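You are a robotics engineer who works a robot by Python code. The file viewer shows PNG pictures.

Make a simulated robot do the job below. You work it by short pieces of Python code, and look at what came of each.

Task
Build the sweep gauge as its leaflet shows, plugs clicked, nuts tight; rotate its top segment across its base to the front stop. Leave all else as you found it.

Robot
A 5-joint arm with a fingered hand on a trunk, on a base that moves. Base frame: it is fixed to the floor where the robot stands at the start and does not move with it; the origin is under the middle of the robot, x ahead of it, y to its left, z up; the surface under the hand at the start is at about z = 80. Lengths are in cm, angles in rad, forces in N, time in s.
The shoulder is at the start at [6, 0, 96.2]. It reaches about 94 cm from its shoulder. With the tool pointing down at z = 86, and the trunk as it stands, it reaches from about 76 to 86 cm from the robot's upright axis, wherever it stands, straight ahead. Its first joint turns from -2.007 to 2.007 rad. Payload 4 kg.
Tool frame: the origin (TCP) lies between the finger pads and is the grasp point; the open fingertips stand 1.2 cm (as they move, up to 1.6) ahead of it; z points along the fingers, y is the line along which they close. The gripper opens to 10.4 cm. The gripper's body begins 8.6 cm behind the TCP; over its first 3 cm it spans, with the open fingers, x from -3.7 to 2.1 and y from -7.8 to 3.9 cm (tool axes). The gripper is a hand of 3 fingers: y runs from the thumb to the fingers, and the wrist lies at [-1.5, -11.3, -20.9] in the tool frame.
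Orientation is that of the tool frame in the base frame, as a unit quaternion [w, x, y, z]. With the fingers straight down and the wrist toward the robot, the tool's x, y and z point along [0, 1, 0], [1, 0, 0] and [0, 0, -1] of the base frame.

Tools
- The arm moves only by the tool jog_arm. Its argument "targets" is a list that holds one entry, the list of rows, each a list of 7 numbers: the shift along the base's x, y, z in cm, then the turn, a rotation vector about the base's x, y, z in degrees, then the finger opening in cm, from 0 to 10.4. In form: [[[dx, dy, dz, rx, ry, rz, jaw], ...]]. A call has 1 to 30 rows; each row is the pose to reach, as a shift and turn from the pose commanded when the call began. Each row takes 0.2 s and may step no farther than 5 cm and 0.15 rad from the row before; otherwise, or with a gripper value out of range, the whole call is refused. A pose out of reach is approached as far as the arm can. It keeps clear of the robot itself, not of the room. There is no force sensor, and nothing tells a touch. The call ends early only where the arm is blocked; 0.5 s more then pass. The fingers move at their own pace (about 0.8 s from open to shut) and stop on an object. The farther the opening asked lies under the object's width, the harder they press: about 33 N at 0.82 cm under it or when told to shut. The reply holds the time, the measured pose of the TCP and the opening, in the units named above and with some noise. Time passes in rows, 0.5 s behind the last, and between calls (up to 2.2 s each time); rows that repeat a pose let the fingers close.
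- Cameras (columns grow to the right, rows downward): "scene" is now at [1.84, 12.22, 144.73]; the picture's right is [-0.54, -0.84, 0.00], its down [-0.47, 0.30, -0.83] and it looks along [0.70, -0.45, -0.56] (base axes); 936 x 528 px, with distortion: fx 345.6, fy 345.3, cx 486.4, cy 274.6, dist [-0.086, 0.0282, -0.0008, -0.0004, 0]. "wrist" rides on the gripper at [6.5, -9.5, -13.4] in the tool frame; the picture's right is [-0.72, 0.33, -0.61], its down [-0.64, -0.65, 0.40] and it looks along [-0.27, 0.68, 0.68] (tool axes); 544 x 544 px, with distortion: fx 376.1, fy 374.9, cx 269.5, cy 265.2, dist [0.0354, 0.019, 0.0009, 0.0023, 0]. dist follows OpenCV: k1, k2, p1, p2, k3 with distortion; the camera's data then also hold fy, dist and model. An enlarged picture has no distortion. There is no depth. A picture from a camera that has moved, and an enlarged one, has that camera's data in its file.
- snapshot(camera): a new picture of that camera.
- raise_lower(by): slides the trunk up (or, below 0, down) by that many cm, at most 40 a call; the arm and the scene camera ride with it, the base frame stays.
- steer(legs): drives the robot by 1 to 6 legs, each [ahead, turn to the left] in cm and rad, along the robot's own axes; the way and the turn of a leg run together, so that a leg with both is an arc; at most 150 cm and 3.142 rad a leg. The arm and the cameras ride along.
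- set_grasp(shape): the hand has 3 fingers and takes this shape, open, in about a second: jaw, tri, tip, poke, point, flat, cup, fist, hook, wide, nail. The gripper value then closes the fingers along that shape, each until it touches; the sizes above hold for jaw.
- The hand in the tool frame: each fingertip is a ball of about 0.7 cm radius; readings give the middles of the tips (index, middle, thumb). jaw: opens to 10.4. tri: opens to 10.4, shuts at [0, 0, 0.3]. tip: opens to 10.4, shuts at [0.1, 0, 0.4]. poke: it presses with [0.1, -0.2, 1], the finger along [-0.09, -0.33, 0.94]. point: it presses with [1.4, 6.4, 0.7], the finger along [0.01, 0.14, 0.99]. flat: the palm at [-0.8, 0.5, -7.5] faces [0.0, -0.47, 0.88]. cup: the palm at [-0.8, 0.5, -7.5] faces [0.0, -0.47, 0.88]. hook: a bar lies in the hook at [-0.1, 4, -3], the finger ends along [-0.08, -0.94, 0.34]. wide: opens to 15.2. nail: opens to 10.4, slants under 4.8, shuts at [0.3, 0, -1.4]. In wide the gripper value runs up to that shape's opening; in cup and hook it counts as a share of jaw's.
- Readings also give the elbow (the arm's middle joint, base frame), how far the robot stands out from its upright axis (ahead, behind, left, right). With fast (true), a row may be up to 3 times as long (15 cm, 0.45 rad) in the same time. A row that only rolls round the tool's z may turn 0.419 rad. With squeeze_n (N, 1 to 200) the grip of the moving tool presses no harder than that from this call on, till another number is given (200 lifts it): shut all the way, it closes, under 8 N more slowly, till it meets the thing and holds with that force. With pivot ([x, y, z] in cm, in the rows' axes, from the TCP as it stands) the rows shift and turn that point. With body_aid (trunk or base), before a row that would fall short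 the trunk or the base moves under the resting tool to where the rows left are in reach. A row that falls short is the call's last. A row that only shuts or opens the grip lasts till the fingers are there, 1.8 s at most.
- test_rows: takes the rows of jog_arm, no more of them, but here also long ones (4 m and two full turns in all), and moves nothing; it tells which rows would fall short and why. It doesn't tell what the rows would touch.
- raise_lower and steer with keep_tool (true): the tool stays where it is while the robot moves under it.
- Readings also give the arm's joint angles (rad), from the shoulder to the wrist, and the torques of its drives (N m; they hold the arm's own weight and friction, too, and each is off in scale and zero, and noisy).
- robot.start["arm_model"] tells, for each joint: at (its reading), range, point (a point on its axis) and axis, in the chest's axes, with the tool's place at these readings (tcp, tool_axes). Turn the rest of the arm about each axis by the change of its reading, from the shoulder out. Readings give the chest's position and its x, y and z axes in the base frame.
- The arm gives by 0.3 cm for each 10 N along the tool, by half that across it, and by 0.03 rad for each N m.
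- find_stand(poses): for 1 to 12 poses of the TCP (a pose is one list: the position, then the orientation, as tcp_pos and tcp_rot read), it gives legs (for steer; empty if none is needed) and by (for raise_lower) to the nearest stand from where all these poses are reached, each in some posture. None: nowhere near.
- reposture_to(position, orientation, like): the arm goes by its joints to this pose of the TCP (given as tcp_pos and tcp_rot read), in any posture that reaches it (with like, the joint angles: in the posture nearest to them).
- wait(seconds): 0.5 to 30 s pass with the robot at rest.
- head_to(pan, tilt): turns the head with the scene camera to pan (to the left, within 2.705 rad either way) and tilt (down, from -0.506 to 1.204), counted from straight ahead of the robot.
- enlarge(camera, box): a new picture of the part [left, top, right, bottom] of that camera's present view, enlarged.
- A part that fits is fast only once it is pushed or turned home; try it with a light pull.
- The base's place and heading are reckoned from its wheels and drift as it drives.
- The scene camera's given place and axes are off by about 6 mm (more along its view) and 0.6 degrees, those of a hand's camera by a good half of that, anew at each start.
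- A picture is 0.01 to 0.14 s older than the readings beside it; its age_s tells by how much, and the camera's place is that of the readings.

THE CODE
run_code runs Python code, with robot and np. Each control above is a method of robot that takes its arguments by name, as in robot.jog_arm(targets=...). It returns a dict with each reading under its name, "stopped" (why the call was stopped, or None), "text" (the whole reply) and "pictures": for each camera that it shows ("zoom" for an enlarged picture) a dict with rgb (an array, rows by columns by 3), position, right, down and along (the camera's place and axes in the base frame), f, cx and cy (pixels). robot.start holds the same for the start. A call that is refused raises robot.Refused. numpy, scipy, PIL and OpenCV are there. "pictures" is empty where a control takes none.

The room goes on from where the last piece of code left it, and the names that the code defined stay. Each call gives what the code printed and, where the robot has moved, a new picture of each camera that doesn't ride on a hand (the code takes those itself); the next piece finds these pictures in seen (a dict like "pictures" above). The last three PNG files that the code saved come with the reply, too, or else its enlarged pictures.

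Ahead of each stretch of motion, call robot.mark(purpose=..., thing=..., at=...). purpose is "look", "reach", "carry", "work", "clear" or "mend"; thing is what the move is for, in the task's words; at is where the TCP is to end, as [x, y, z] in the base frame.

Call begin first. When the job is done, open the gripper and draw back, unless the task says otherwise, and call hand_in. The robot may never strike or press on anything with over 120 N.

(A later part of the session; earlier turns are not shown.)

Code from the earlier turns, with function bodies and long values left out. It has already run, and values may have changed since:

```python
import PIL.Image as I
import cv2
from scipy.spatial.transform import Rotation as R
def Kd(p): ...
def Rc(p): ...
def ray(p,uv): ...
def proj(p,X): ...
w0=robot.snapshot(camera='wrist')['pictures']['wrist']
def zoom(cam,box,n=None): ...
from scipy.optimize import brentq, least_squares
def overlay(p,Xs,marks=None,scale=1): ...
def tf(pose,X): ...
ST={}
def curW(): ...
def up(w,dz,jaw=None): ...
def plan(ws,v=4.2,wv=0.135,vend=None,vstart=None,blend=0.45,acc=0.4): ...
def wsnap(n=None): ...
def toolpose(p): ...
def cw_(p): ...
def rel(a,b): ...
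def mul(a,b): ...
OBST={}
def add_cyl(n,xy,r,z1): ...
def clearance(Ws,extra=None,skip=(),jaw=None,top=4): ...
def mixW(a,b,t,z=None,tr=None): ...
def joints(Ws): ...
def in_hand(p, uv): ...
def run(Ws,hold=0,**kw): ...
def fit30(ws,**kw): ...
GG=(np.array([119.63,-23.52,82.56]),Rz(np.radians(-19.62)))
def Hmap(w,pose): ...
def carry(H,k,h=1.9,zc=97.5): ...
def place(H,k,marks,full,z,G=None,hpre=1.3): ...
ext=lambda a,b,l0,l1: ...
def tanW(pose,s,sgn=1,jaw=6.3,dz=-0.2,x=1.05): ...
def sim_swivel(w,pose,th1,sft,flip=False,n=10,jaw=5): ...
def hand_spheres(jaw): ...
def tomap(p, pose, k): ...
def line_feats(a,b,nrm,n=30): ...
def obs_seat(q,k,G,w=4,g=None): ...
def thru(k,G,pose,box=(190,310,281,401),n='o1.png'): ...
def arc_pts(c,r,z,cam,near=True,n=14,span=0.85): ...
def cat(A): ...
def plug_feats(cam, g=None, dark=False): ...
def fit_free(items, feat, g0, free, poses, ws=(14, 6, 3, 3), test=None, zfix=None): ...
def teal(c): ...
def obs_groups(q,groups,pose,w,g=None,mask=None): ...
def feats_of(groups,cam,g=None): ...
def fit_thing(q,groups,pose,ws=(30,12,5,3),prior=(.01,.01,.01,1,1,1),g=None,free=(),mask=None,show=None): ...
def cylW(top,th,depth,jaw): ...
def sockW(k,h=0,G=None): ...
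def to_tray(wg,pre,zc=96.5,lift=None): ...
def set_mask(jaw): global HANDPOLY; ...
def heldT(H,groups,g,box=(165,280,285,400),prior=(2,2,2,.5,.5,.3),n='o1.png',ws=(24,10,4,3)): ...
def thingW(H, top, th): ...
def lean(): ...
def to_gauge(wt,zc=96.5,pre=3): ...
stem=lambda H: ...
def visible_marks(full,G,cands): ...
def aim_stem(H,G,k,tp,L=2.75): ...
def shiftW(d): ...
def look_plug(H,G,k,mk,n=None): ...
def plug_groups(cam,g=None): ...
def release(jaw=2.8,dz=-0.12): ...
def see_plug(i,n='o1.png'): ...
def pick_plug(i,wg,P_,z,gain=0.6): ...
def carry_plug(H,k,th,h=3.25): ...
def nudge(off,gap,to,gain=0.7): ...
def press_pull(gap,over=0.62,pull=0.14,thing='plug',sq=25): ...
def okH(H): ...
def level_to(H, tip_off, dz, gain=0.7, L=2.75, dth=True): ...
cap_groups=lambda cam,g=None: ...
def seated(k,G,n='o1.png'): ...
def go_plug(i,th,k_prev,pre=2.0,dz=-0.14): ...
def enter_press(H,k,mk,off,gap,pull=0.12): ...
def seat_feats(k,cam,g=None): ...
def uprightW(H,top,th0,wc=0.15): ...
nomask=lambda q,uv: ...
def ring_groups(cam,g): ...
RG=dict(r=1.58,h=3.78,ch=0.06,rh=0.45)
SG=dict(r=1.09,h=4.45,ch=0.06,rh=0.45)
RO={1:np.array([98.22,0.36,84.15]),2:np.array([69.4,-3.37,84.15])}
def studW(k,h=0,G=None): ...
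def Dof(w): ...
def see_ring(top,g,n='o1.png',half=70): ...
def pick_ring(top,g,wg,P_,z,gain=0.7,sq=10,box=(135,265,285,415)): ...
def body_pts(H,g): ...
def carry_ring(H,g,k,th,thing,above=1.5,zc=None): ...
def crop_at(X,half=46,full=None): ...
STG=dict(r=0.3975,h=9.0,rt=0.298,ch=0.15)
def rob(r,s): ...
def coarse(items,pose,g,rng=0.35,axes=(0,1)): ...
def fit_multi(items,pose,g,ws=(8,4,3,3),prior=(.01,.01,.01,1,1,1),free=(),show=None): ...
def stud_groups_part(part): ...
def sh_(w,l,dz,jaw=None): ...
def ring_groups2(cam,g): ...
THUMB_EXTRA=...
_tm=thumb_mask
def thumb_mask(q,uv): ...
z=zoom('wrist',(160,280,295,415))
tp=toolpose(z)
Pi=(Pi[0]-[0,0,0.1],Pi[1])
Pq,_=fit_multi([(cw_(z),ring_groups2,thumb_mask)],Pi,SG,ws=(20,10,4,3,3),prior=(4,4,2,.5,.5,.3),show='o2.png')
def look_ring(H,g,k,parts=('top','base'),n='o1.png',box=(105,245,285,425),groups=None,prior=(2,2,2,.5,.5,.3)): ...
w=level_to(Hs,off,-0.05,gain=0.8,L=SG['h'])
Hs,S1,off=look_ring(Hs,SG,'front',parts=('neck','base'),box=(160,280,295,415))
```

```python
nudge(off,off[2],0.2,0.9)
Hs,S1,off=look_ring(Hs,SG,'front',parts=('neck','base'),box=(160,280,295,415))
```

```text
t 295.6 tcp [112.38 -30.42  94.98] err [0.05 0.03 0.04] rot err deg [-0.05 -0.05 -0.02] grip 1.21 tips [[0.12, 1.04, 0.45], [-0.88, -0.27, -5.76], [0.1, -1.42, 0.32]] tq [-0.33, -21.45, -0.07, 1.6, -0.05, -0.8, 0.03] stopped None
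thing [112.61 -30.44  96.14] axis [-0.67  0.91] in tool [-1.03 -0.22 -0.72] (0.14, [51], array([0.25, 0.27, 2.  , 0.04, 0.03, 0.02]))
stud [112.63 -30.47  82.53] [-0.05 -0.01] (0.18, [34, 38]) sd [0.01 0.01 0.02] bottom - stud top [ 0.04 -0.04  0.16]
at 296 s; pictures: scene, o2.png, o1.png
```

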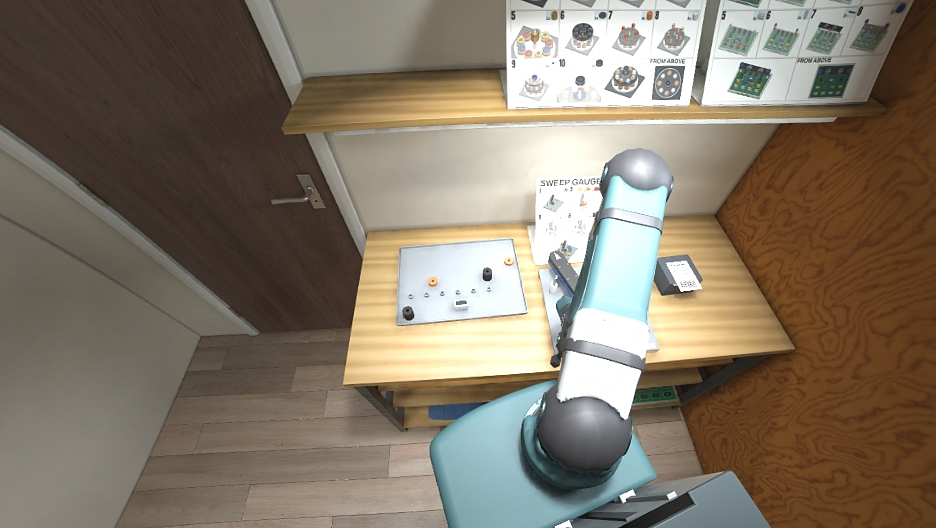

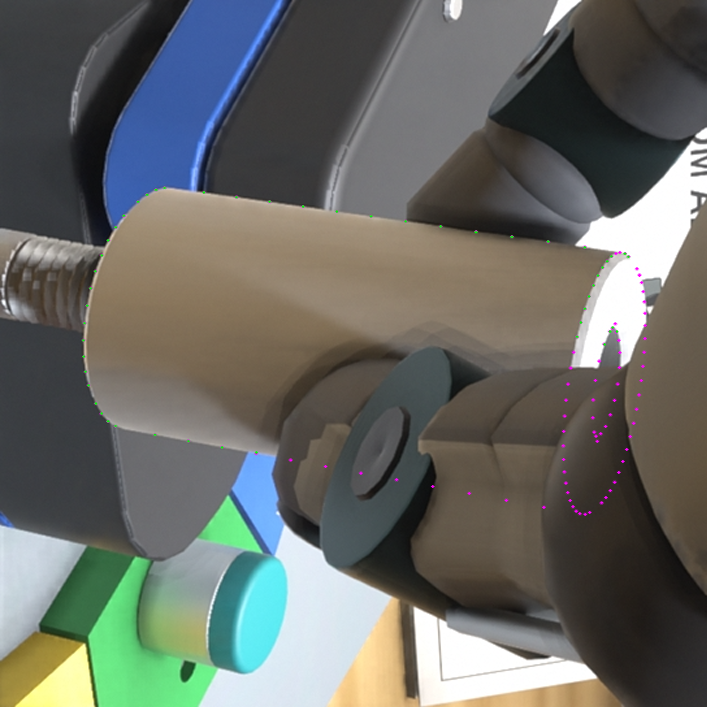

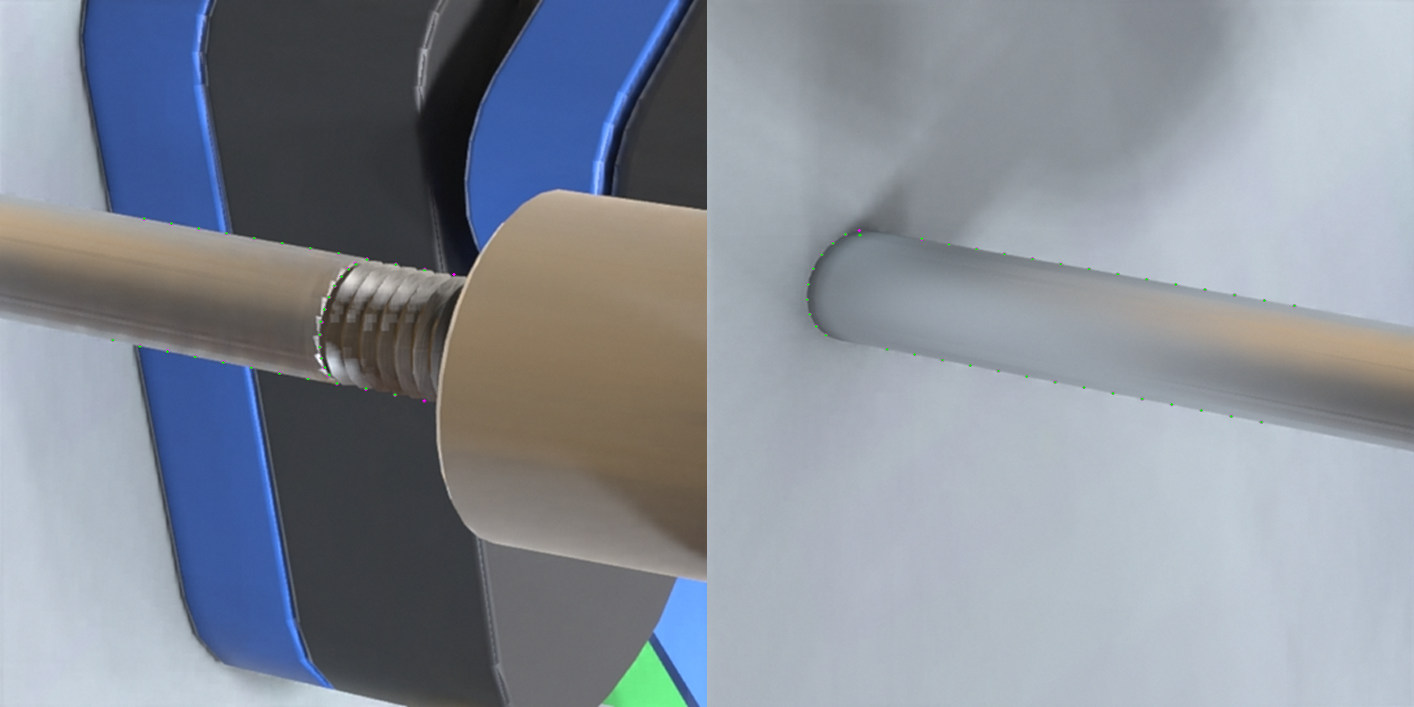

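```python
robot.mark(purpose='carry',thing='spacer',at=[float(x) for x in ST['p']-[0,0,9.1]])
nudge(off,off[2],-0.35,1.0)
Hs2,S1,off=look_ring(Hs,SG,'front',parts=('neck','base'),box=(160,280,295,415))
```

```text
t 296.3 tcp [112.41 -30.37  94.49] err [0.12 0.03 0.06] rot err deg [-0.05 -0.05 -0.1 ] grip 1.14 tips [[0.07, 1.15, 0.46], [-0.88, -0.27, -5.76], [0.1, -1.42, 0.32]] tq [-0.63, -20.44, -0.07, 1.63, -0.09, -0.82, 0.01] stopped None
thing [112.57 -30.48  95.61] axis [0.52 1.44] in tool [-1.06 -0.16 -0.68] (0.12, [51], array([0.24, 0.28, 2.  , 0.04, 0.03, 0.02]))
stud [112.6  -30.61  82.5 ] [-0.1   0.04] (0.16, [30, 38]) sd [0.01 0.01 0.02] bottom - stud top [-0.06  0.02 -0.33]
at 296 s; pictures: scene, o2.png, o1.png
```

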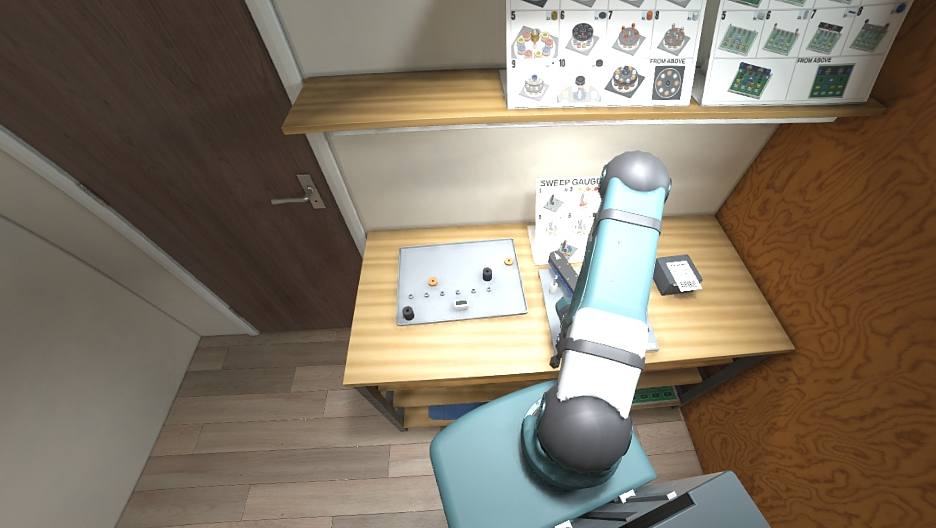

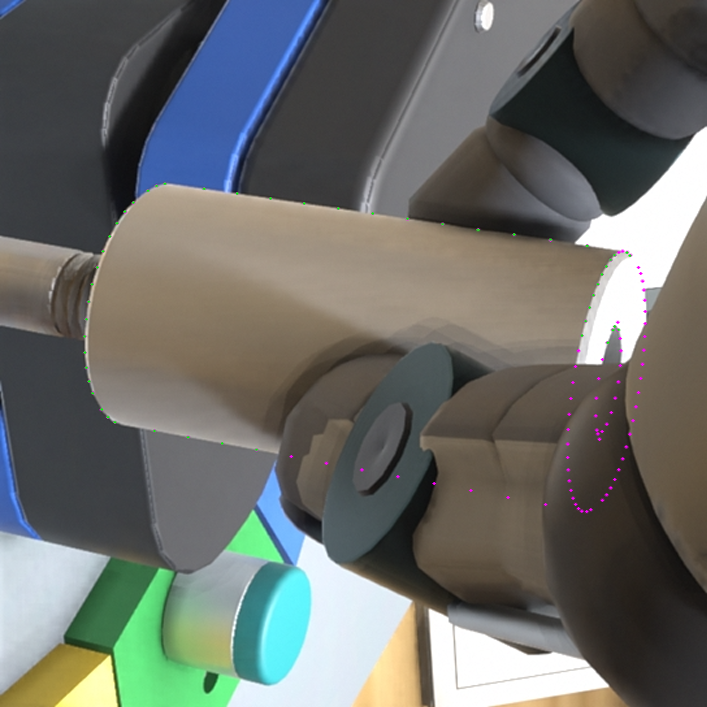

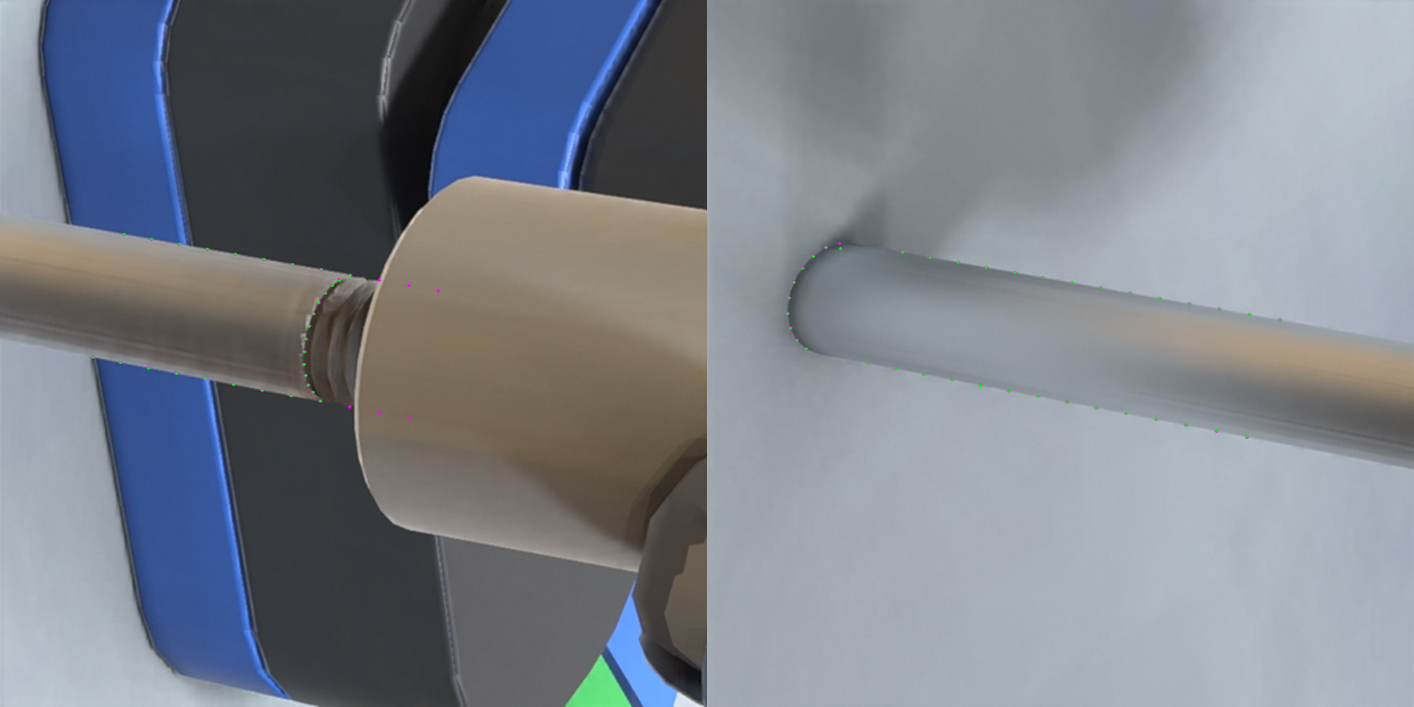

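```python
Hs=Hs2; w=curW(); w[:2]+=[0.02,-0.06]; drop=9.0+off[2]
wd=up(w,-(drop-0.1)); pl=plan([up(w,-1.0),wd],v=1.3,vend=0.3,vstart=0.25); print(len(pl)); clearance(pl,skip=('studF',),jaw=2.2); run(pl)
z=zoom('wrist',(105,245,285,425),'o1.png'); full=wsnap('w.png')
```

```text
11
clear: [('top', (5.3, 4, 5)), ('lower', (5.3, 10, 6)), ('in red', (7.1, 10, 0)), ('spR', (10.1, 10, 7))]
t 298.8 tcp [112.47 -30.38  85.94] err [0.16 0.08 0.08] rot err deg [-0.05 -0.05 -0.02] grip 1.14 tips [[0.07, 1.15, 0.46], [-0.88, -0.27, -5.76], [0.1, -1.42, 0.32]] tq [-0.32, -22.17, -0.26, 1.67, -0.02, -0.82, -0.03] stopped None
at 299 s; pictures: scene, o1.png, w.png
```

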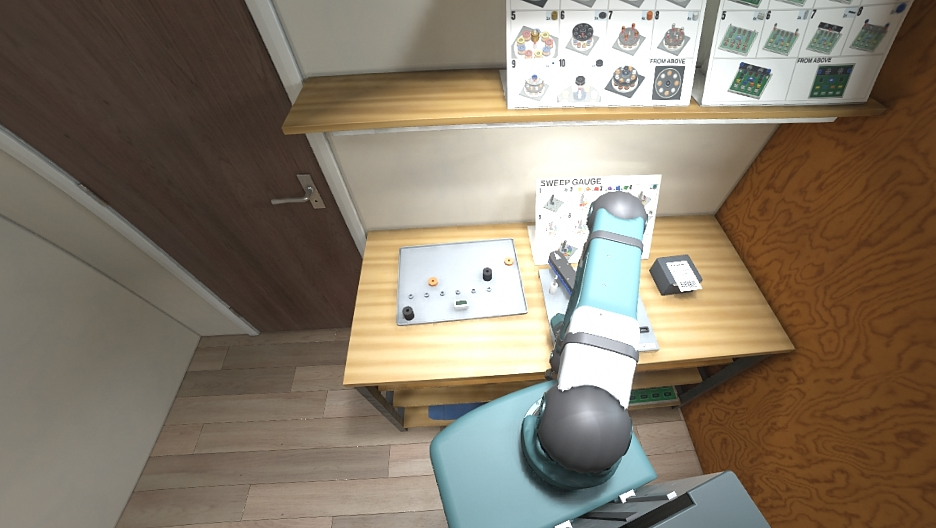

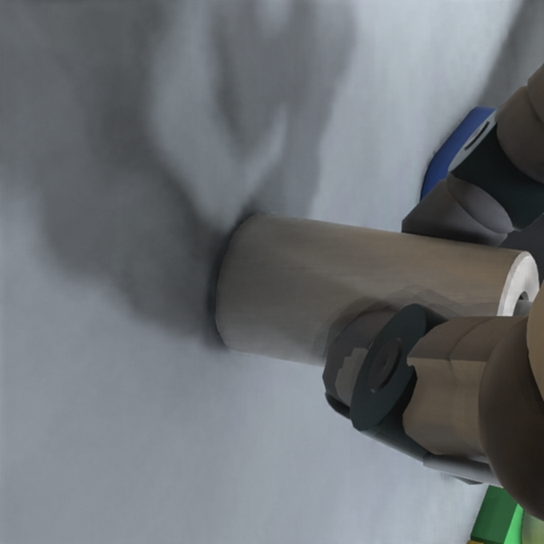

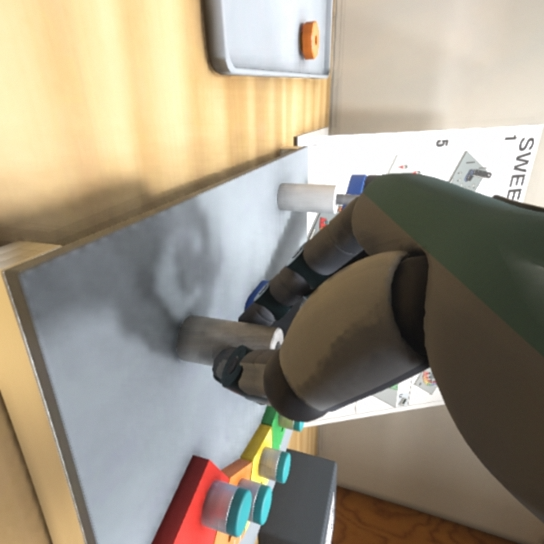

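```python
N1s=zoom('wrist',(265,0,356,91),'n1s.png')
w=curW(); M=ST['M']; left=M[:,0].copy(); left[2]=0; left/=np.linalg.norm(left)
add_cyl('studF',studW('front'),0.4,91.6); add_cyl('spF',studW('front'),1.1,87.05)
wg=cylW(RO[1],25,1.0,4.3); wt=up(wg,2.3)
rel_=[sh_(w,0,-0.05,3.1),sh_(w,0.05,-0.05,3.2),sh_(w,0.5,0.3,3.3),sh_(w,1.4,1.1,3.3)]
robot.mark(purpose='clear',thing='spacer',at=[float(x) for x in sh_(w,4,4)[:3]])
keep=dict(ST); e=rel_[-1]; ST['p']=e[:3].copy(); ST['jaw']=3.3
pl,fast=fit30([sh_(w,5,5,3.5),mixW(sh_(w,5,5,3.5),wt,0.85,92,1),wt],vend=0.6,vstart=1.2); ST.update(keep)
clearance(list(rel_[2:])+list(pl),skip=('roller1','spF')); joints(pl); print(len(pl),fast)
run(rel_[:1])
robot.mark(purpose='reach',thing='roller',at=[float(x) for x in wg[:3]])
r=run(list(rel_[2:])+list(pl))
THUMB_EXTRA=None; set_mask(4.19); Ps,zs=see_ring(RO[1],RG,half=75)
```

```text
clear: [('studF', (1.1, 0, 0)), ('lower', (5.5, 0, 5)), ('top', (5.5, 0, 5)), ('in red', (7.4, 0, 0))]
q min [ 0.13  1.05  1.62 -1.48 -0.93] max [ 0.6   1.32  2.41 -0.5  -0.66] D 31.9..53.2
13 False
t 300.2 tcp [112.48 -30.36  85.95] err [0.17 0.1  0.14] rot err deg [-0.05 -0.05 -0.02] grip 3.15 tips [[-0.07, 2.32, 0.43], [-0.92, -0.41, -4.87], [-0.02, -2.4, 0.29]] tq [-0.34, -21.66, -0.2, 1.98, -0.01, -0.77, 0.02] stopped None
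t 303.7 tcp [98.34  0.46 86.  ] err [ 0.23 -0.    0.03] rot err deg [-0.34 -0.03 -0.14] grip 4.17 tips [[-0.01, 2.77, 0.44], [-0.85, -0.35, -4.66], [-0.03, -2.86, 0.31]] tq [-0.79, -29.93, -0.07, -1.79, -0.01, -0.74, 0.08] stopped None
ring [98.21  0.46 83.95] vs [-0.01  0.1  -0.2 ] tool err [ 0.08  0.16 -0.08] rel [-0.09 -0.07 -0.12] (np.float64(0.1423593140022461), 86)
at 304 s; pictures: scene, n1s.png, w.png, o1.png
```

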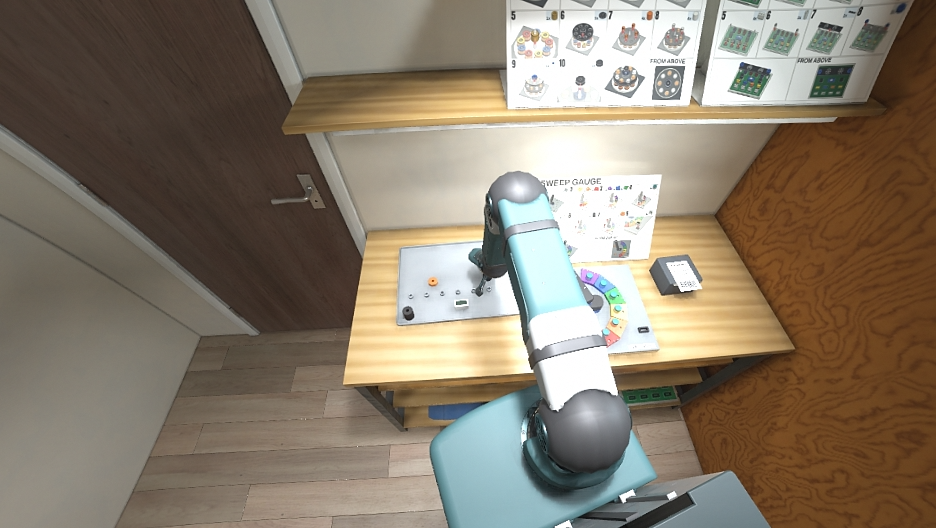

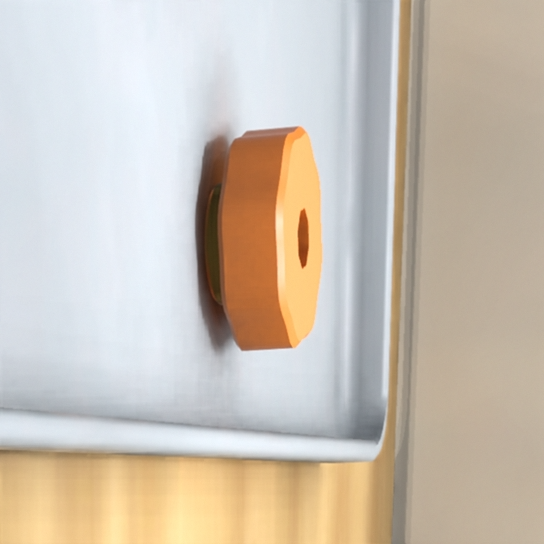

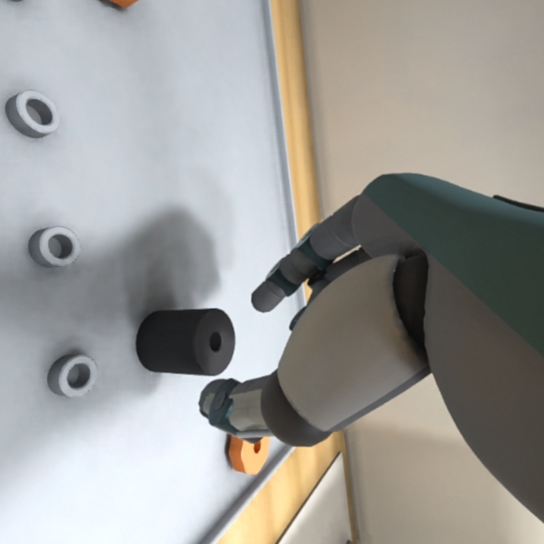

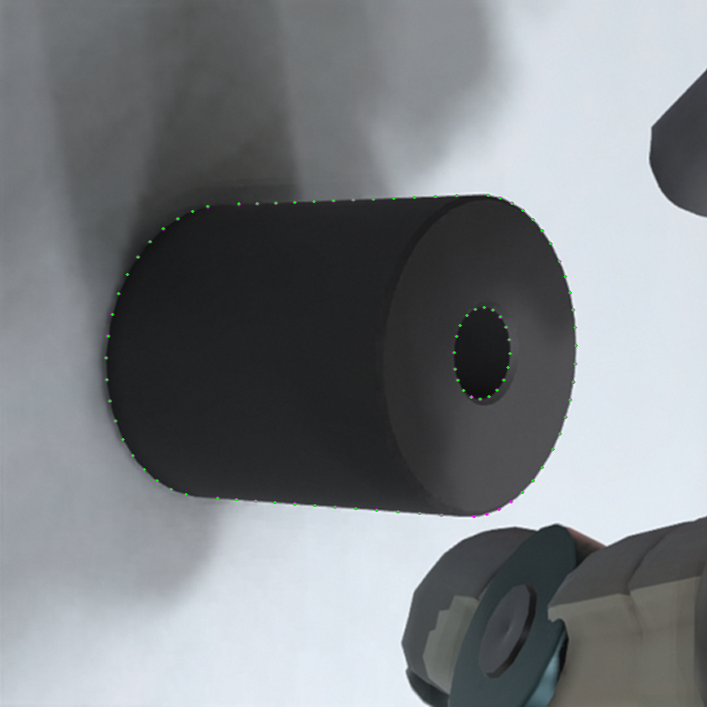

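```python
RG=dict(r=1.572,h=3.76,ch=0.06,rh=0.45)
Ps,zs=see_ring(RO[1]-[0,0,0.02],RG,half=75)
Hr=pick_ring(RO[1],RG,wg,Ps,zs,gain=0.7,sq=10,box=(135,260,295,420))
z=zoom('wrist',(135,260,295,420)); tp=toolpose(z)
Pq,gg=fit_multi([(cw_(z),ring_groups,thumb_mask)],mul(tp,Hr),RG,ws=(8,4,3,3),prior=(1,1,2,.5,.5,.5),free=('h','rh'),show='o2.png'); print(Pq[0],np.degrees(Pq[1][:2,2]),rel(tp,Pq)[0],gg,fit_multi.info,'bottom',Pq[0][2]-gg['h'],'tool err',tp[0]-ST['p'])
```

```text
ring [98.17  0.4  84.01] vs [-0.05  0.04 -0.12] tool err [ 0.08  0.16 -0.08] rel [-0.13 -0.13 -0.04] (np.float64(0.1155931938153048), 86)
t 306.1 tcp [98.12  0.28 83.63] err [ 0.1  -0.09 -0.04] rot err deg [-0.14 -0.   -0.05] grip 2.72 tips [[0.05, 1.89, 0.38], [-0.78, -0.45, -5.28], [0.0, -2.1, 0.29]] tq [-0.18, -29.49, -0.09, -1.86, -0.03, -0.7, 0.0] stopped None
thing [98.18  0.33 84.07] axis [ 0.36 -0.08] in tool [-0.33 -0.18 -0.41] e 0.12 n 68 sd [0.15 0.12] [0.01 0.01 0.01]
[98.18  0.33 84.06] [ 0.32 -0.11] [-0.34 -0.18 -0.41] {'r': 1.572, 'h': np.float64(3.766291090376069), 'ch': 0.06, 'rh': np.float64(0.4496404390563631)} (0.09, [68], array([0.17, 0.14, 2.  , 0.01, 0.02, 0.02, 0.01, 0.  ])) bottom 80.29547440086174 tool err [-0.02  0.09 -0.11]
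at 306 s; pictures: scene, w.png, o1.png, o2.png
```

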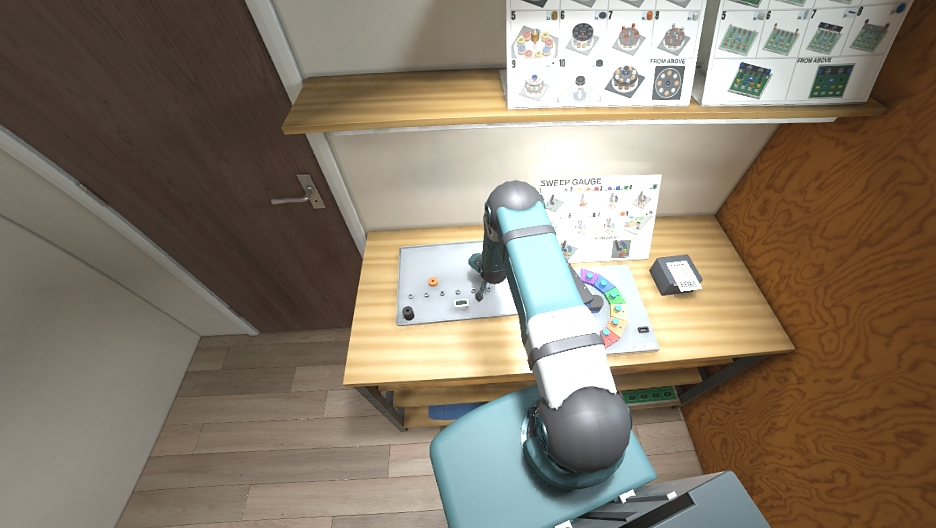

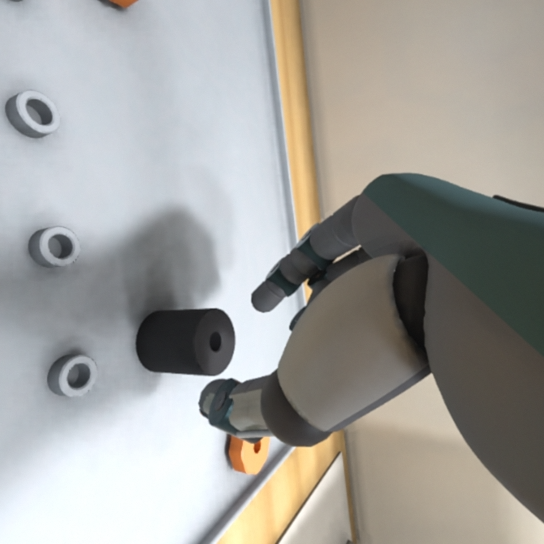

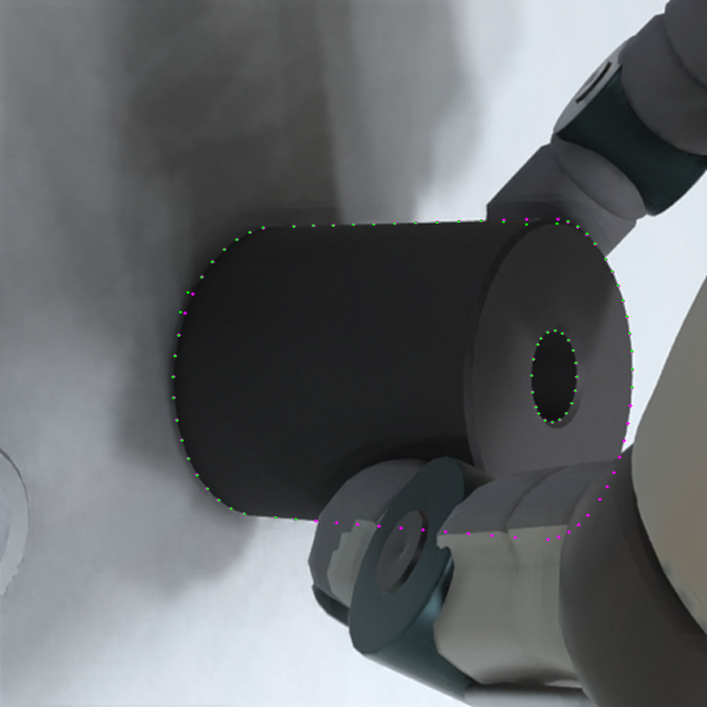

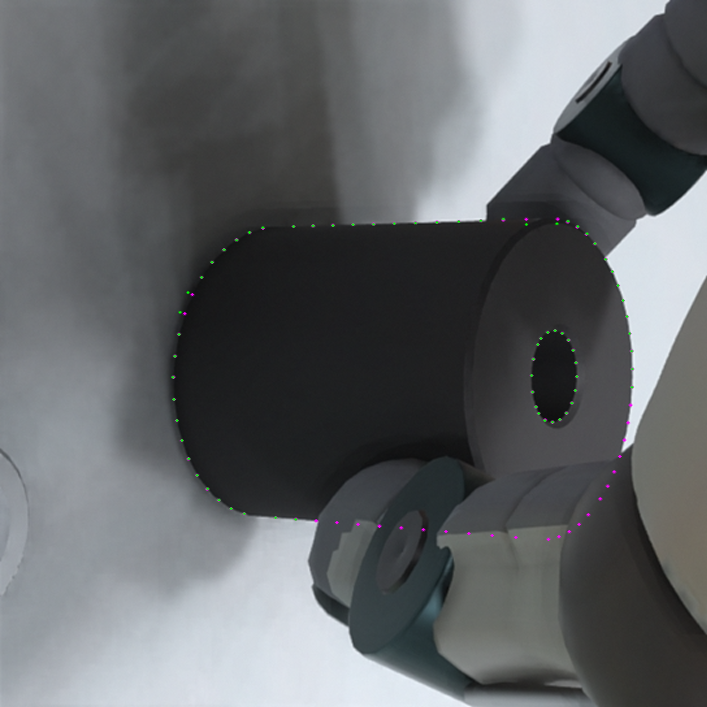

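```python
RG=dict(r=1.584,h=3.79,ch=0.06,rh=0.453); SG=dict(r=1.093,h=4.46,ch=0.06,rh=0.453)
Pq,gg=fit_multi([(cw_(z),ring_groups,thumb_mask)],Pq,RG,ws=(8,4,3,3),prior=(1,1,2,.5,.5,.5)); Hr=rel(tp,Pq); print(Hr[0])
OBST.pop('roller1',None)
wt_=uprightW(Hr,studW('rear',9.0+1.3+RG['h']),25)
pl=carry_ring(Hr,RG,'rear',25,'roller',above=1.3,zc=wt_[2]+1.5)
r=run(pl); full=wsnap('w.png'); Hr,S1,off=look_ring(Hr,RG,'rear',parts=('neck','base'),box=(135,260,295,420),groups=ring_groups)
```

```text
[-0.38 -0.11 -0.31]
dc,beta [0.47 0.28] res [ 0.01 -0.01  0.07]
dc,beta [0.47 0.28] res [ 0.01 -0.01  0.07]
clear: [('studR', (1.8, 8, 17)), ('top', (3.1, 8, 17)), ('spR', (5.9, 8, 17)), ('lower', (9.0, 8, 22))]
q min [ 0.13  0.86  1.62 -0.6  -0.67] max [ 0.5   1.27  2.09 -0.47 -0.66] D 41.3..53.2
11 False
t 308.8 tcp [114.52 -14.58  96.11] err [ 0.04  0.07 -0.14] rot err deg [-0.18 -0.22  0.06] grip 2.6 tips [[0.05, 1.89, 0.38], [-0.8, -0.19, -5.91], [0.0, -2.1, 0.29]] tq [0.06, -24.01, -0.11, -1.73, -0.07, -0.73, -0.07] stopped None
thing [114.67 -14.74  96.57] axis [-0.19  1.17] in tool [-0.42 -0.09 -0.28] (0.1, [67], array([0.13, 0.15, 2.  , 0.01, 0.01, 0.01]))
stud [114.65 -14.77  82.51] [ 0.01 -0.01] (0.2, [36, 1]) sd [0.04 0.03 0.05] bottom - stud top [ 0.04 -0.04  1.26]
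at 309 s; pictures: scene, w.png, o2.png, o1.png
```

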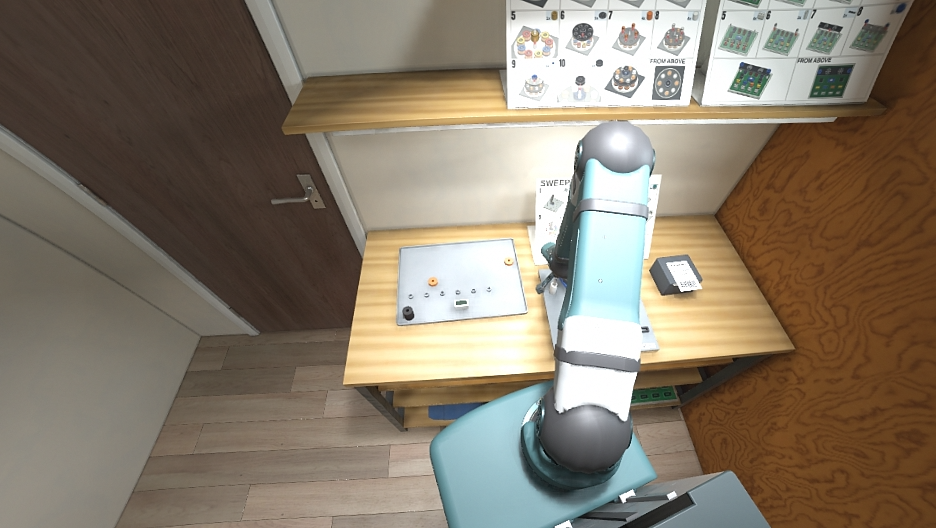

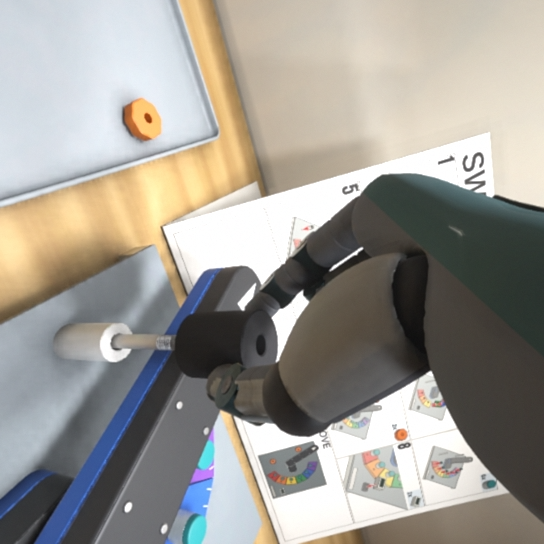

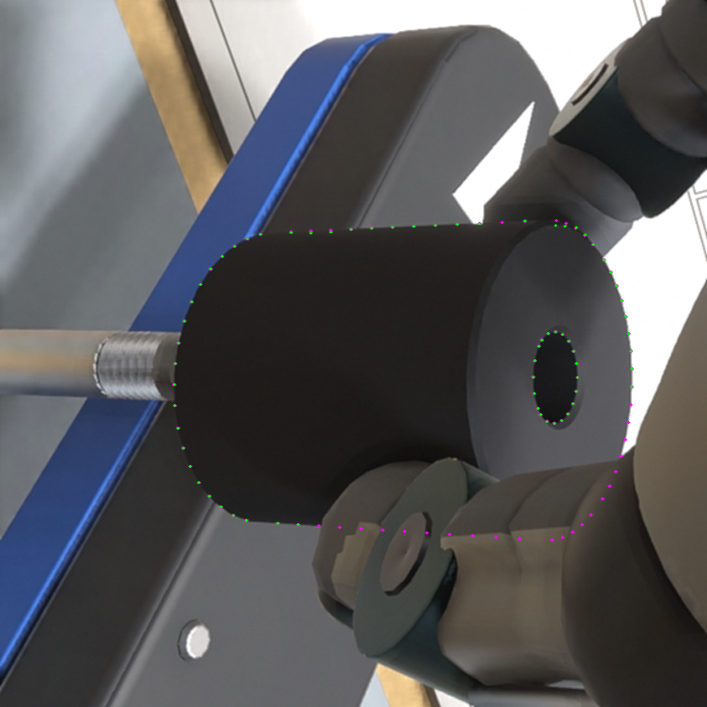

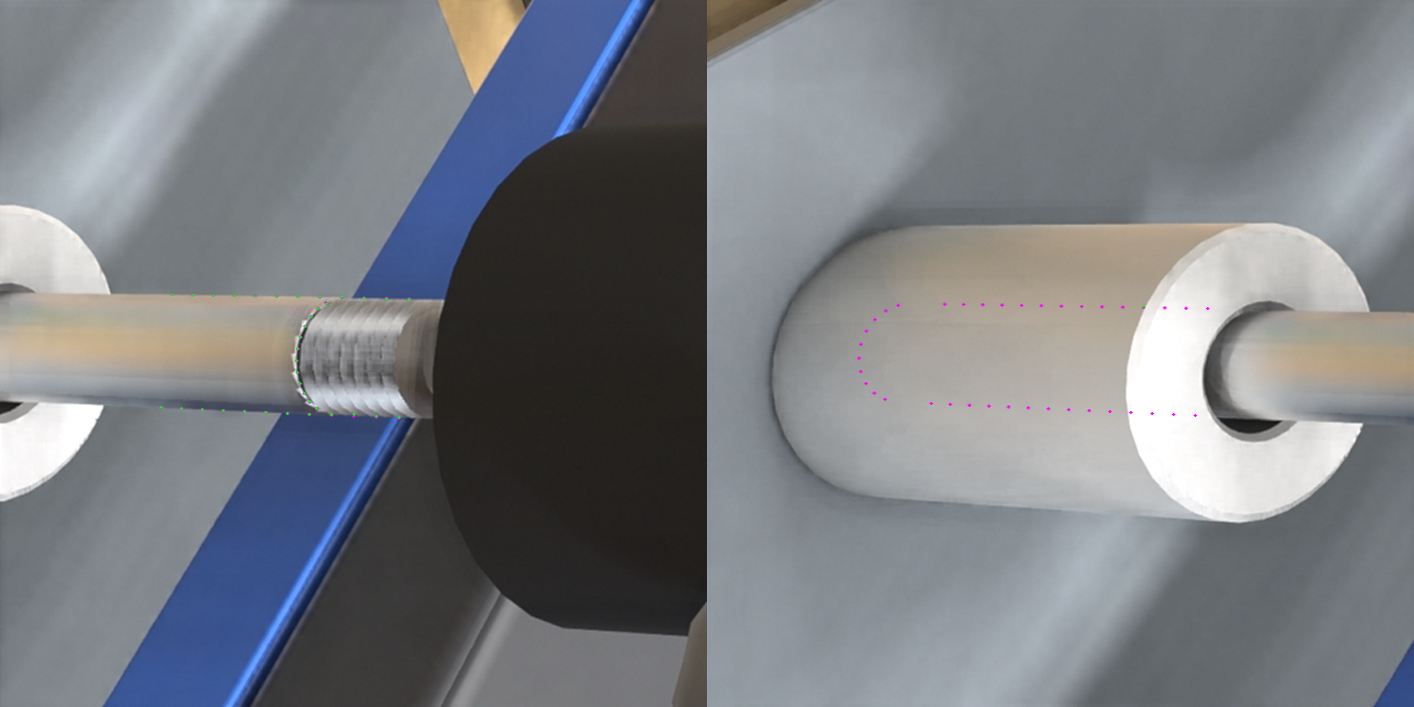

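```python
def fit_multi(items,pose,g,ws=(8,4,3,3),prior=(.01,.01,.01,1,1,1),free=(),show=None,fprior=None):
    g=dict(g); x0=np.r_[np.zeros(6),[g[k] for k in free]]; x=x0.copy(); pr=np.r_[prior,[(fprior or {}).get(k,100.) for k in free]]
    mk_=lambda x:((pose[0]+x[3:6],R.from_rotvec(np.radians(x[:3])).as_matrix()@pose[1]),{**g,**dict(zip(free,x[6:]))})
    for w in ws:
        Pp,gg=mk_(x); O=[obs_groups(q,gr,Pp,w,gg,m) for q,gr,m in items]
        def f(x):
            Pp,gg=mk_(x); return np.concatenate([rob(np.sum((proj(q,tf(Pp,feats_of(gr,cam,gg)[ok]))-uv[ok])*n[ok],1)/0.8,max(1.,w/4)) for (q,gr,m),(cam,(ok,uv,n)) in zip(items,O) if ok.any()]+[(x-x0)/pr])
        s=least_squares(f,x); x=s.x
    Pp,gg=mk_(x); sd=np.sqrt(np.diag(np.linalg.inv(s.jac.T@s.jac+1e-9*np.eye(len(x))))); fit_multi.info=(round(float(np.median(np.abs(s.fun[:-len(x)]))*.8),2),[int(o[1][0].sum()) for o in O],sd.round(3))
    if show: I.fromarray(np.hstack([overlay(q,[tf(Pp,feats_of(gr,cam,gg))],uv[ok],1.3) for (q,gr,m),(cam,(ok,uv,n)) in zip(items,O)])).save(show)
    return Pp,gg
_sgp=stud_groups_part
def shifted(A,o): return [((X+o,N,T_),t) for (X,N,T_),t in A]
def stud_groups_part(part):
    if part=='spacer':
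        def G_(cam,g):
            o=np.array([g['sx'],g['sy'],SG['h']]); A=ring_groups2(cam-np.array([0,0,SG['h']]),SG); return shifted([A[0],A[1],A[2],A[4]],o)
        return G_
    if part=='roller':
        def G_(cam,g):
            o=np.array([g['rx'],g['ry'],SG['h']+RG['h']]); A=ring_groups(cam-np.array([0,0,o[2]]),RG); return shifted(A[:3],o)
        return G_
    return _sgp(part)
STG.update(sx=0.,sy=0.,rx=0.,ry=0.)
def see_stud(k,parts,full,hid=None,n='o1.png'):
    S=(studW(k,0),GG[1]); hid=hid or in_hand; zz={'base':2,'spacer':2.3,'roller':6.4}
    it=[(cw_(crop_at(tf(S,[[0,0,zz.get(p,8.0)]])[0],half=62 if p=='roller' else 50 if p=='spacer' else 46,full=full)),stud_groups_part(p),hid) for p in parts]
    fr=(('sx','sy') if 'spacer' in parts else ())+(('rx','ry') if 'roller' in parts else ())
    S=coarse(it,S,STG); S,gg=fit_multi(it,S,STG,prior=(.1,.1,.01,1,1,.07),show=n,free=fr,fprior={k_:0.03 for k_ in fr})
    print('stud',S[0],np.degrees(S[1][:2,2]),fit_multi.info[:2],'sd',fit_multi.info[2][3:6],{k_:round(gg[k_],3) for k_ in fr}); return S
def look_ring(H,g,k,parts=('top','base'),n='o1.png',box=(105,245,285,425),groups=None,prior=(2,2,2,.5,.5,.3)):
    full=wsnap(); z=zoom('wrist',box); tp=toolpose(z)
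    Pq,_=fit_multi([(cw_(z),groups or ring_groups2,thumb_mask)],mul(tp,H),g,ws=(14,7,3,3),prior=prior,show='o2.png'); H=rel(tp,Pq)
    print('thing',Pq[0],'axis',np.degrees(Pq[1][:2,2]),'in tool',H[0],fit_multi.info)
    def hid(q,uv):
        m=in_hand(q,uv); a=np.linspace(0,2*np.pi,24); ring=np.c_[np.cos(a),np.sin(a),0*a]*(g['r']+0.08)
        poly=cv2.convexHull(proj(q,tf(Pq,np.vstack([ring,ring-[0,0,g.get('hk',g['h'])+0.05]]))).astype('f4'))
        return m|np.array([cv2.pointPolygonTest(poly,(float(a),float(b)),False)>=0 for a,b in uv])
    S=see_stud(k,parts,full,hid,n); bot=tf(Pq,[[0,0,-g['h']]])[0]; off=bot-tf(S,[[0,0,STG['h']]])[0]
    print('bottom - stud top',off); return H,S,off
RB=(135,260,295,420)
Hr,S1,off=look_ring(Hr,RG,'rear',parts=('neck','spacer'),box=RB,groups=ring_groups)
```

```text
thing [114.68 -14.74  96.56] axis [-0.14  1.21] in tool [-0.42 -0.08 -0.27] (0.11, [68], array([0.13, 0.16, 2.  , 0.01, 0.01, 0.01]))
stud [114.64 -14.79  82.52] [0.03 0.11] (0.16, [36, 89]) sd [0.01 0.01 0.02] {'sx': np.float64(0.033), 'sy': np.float64(-0.042)}
bottom - stud top [ 0.05 -0.04  1.25]
at 309 s; pictures: o2.png, o1.png
```

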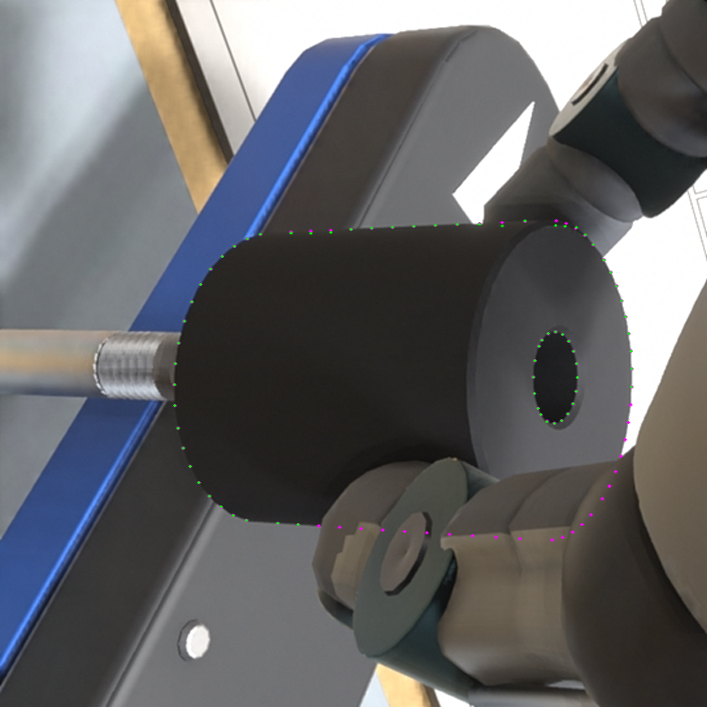

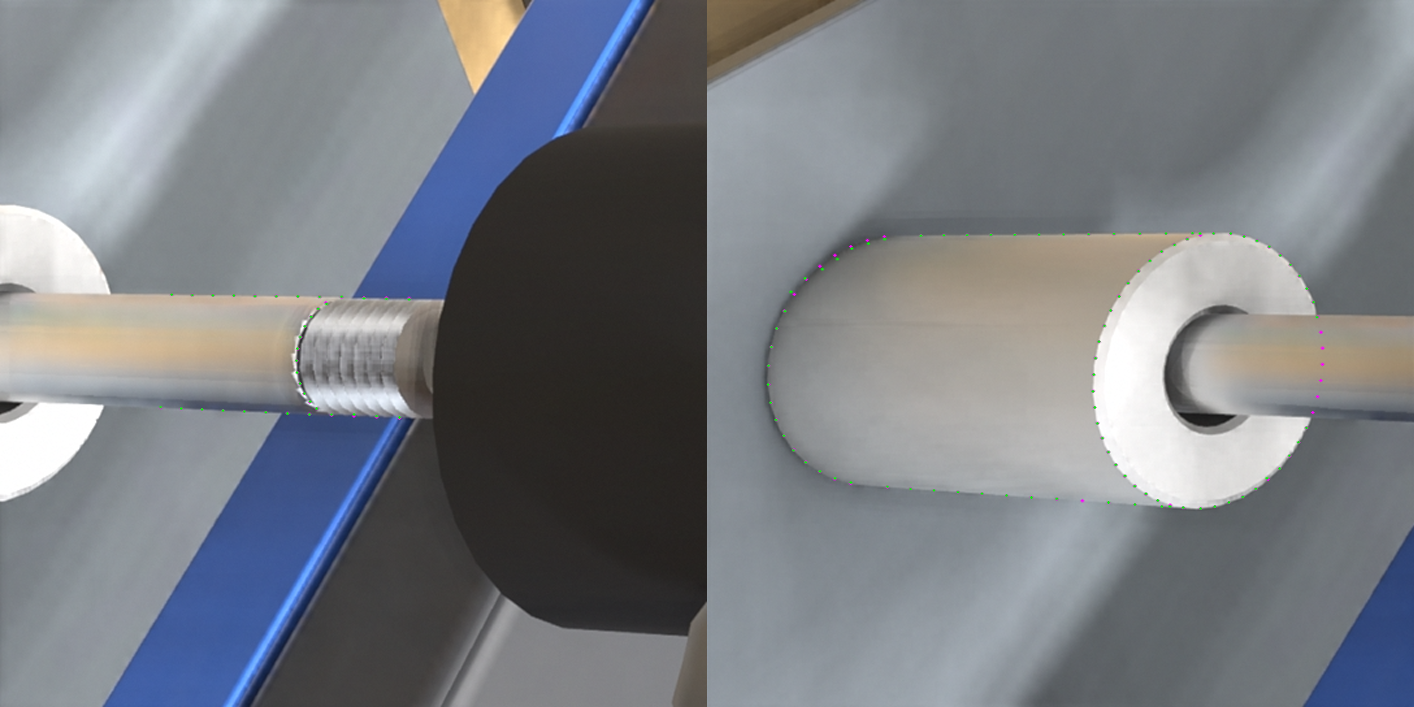

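```python
w=level_to(Hr,off,-(off[2]-0.22),gain=0.7,L=RG['h']); w0c=curW()
run([mixW(w0c,w,0.55,tr=0.8),w])
Hr,S1,off=look_ring(Hr,RG,'rear',parts=('neck','spacer'),box=RB,groups=ring_groups)
```

```text
dc,beta [-0.55 -0.74] res [-0.01  0.01 -0.08]
t 309.7 tcp [114.49 -14.64  95.28] err [0.04 0.04 0.05] rot err deg [-0.1  -0.08 -0.08] grip 2.6 tips [[0.05, 1.89, 0.38], [-0.75, -0.34, -5.83], [0.0, -2.1, 0.29]] tq [-0.4, -25.86, -0.1, -1.25, -0.05, -0.69, 0.01] stopped None
thing [114.7  -14.74  95.5 ] axis [-0.35 -0.46] in tool [-0.42 -0.1  -0.26] (0.14, [67], array([0.13, 0.15, 2.  , 0.01, 0.01, 0.01]))
stud [114.69 -14.74  82.47] [-0.04  0.12] (0.14, [20, 83]) sd [0.01 0.01 0.01] {'sx': np.float64(0.039), 'sy': np.float64(-0.034)}
bottom - stud top [0.04 0.02 0.24]
at 310 s; pictures: scene, o2.png, o1.png
```

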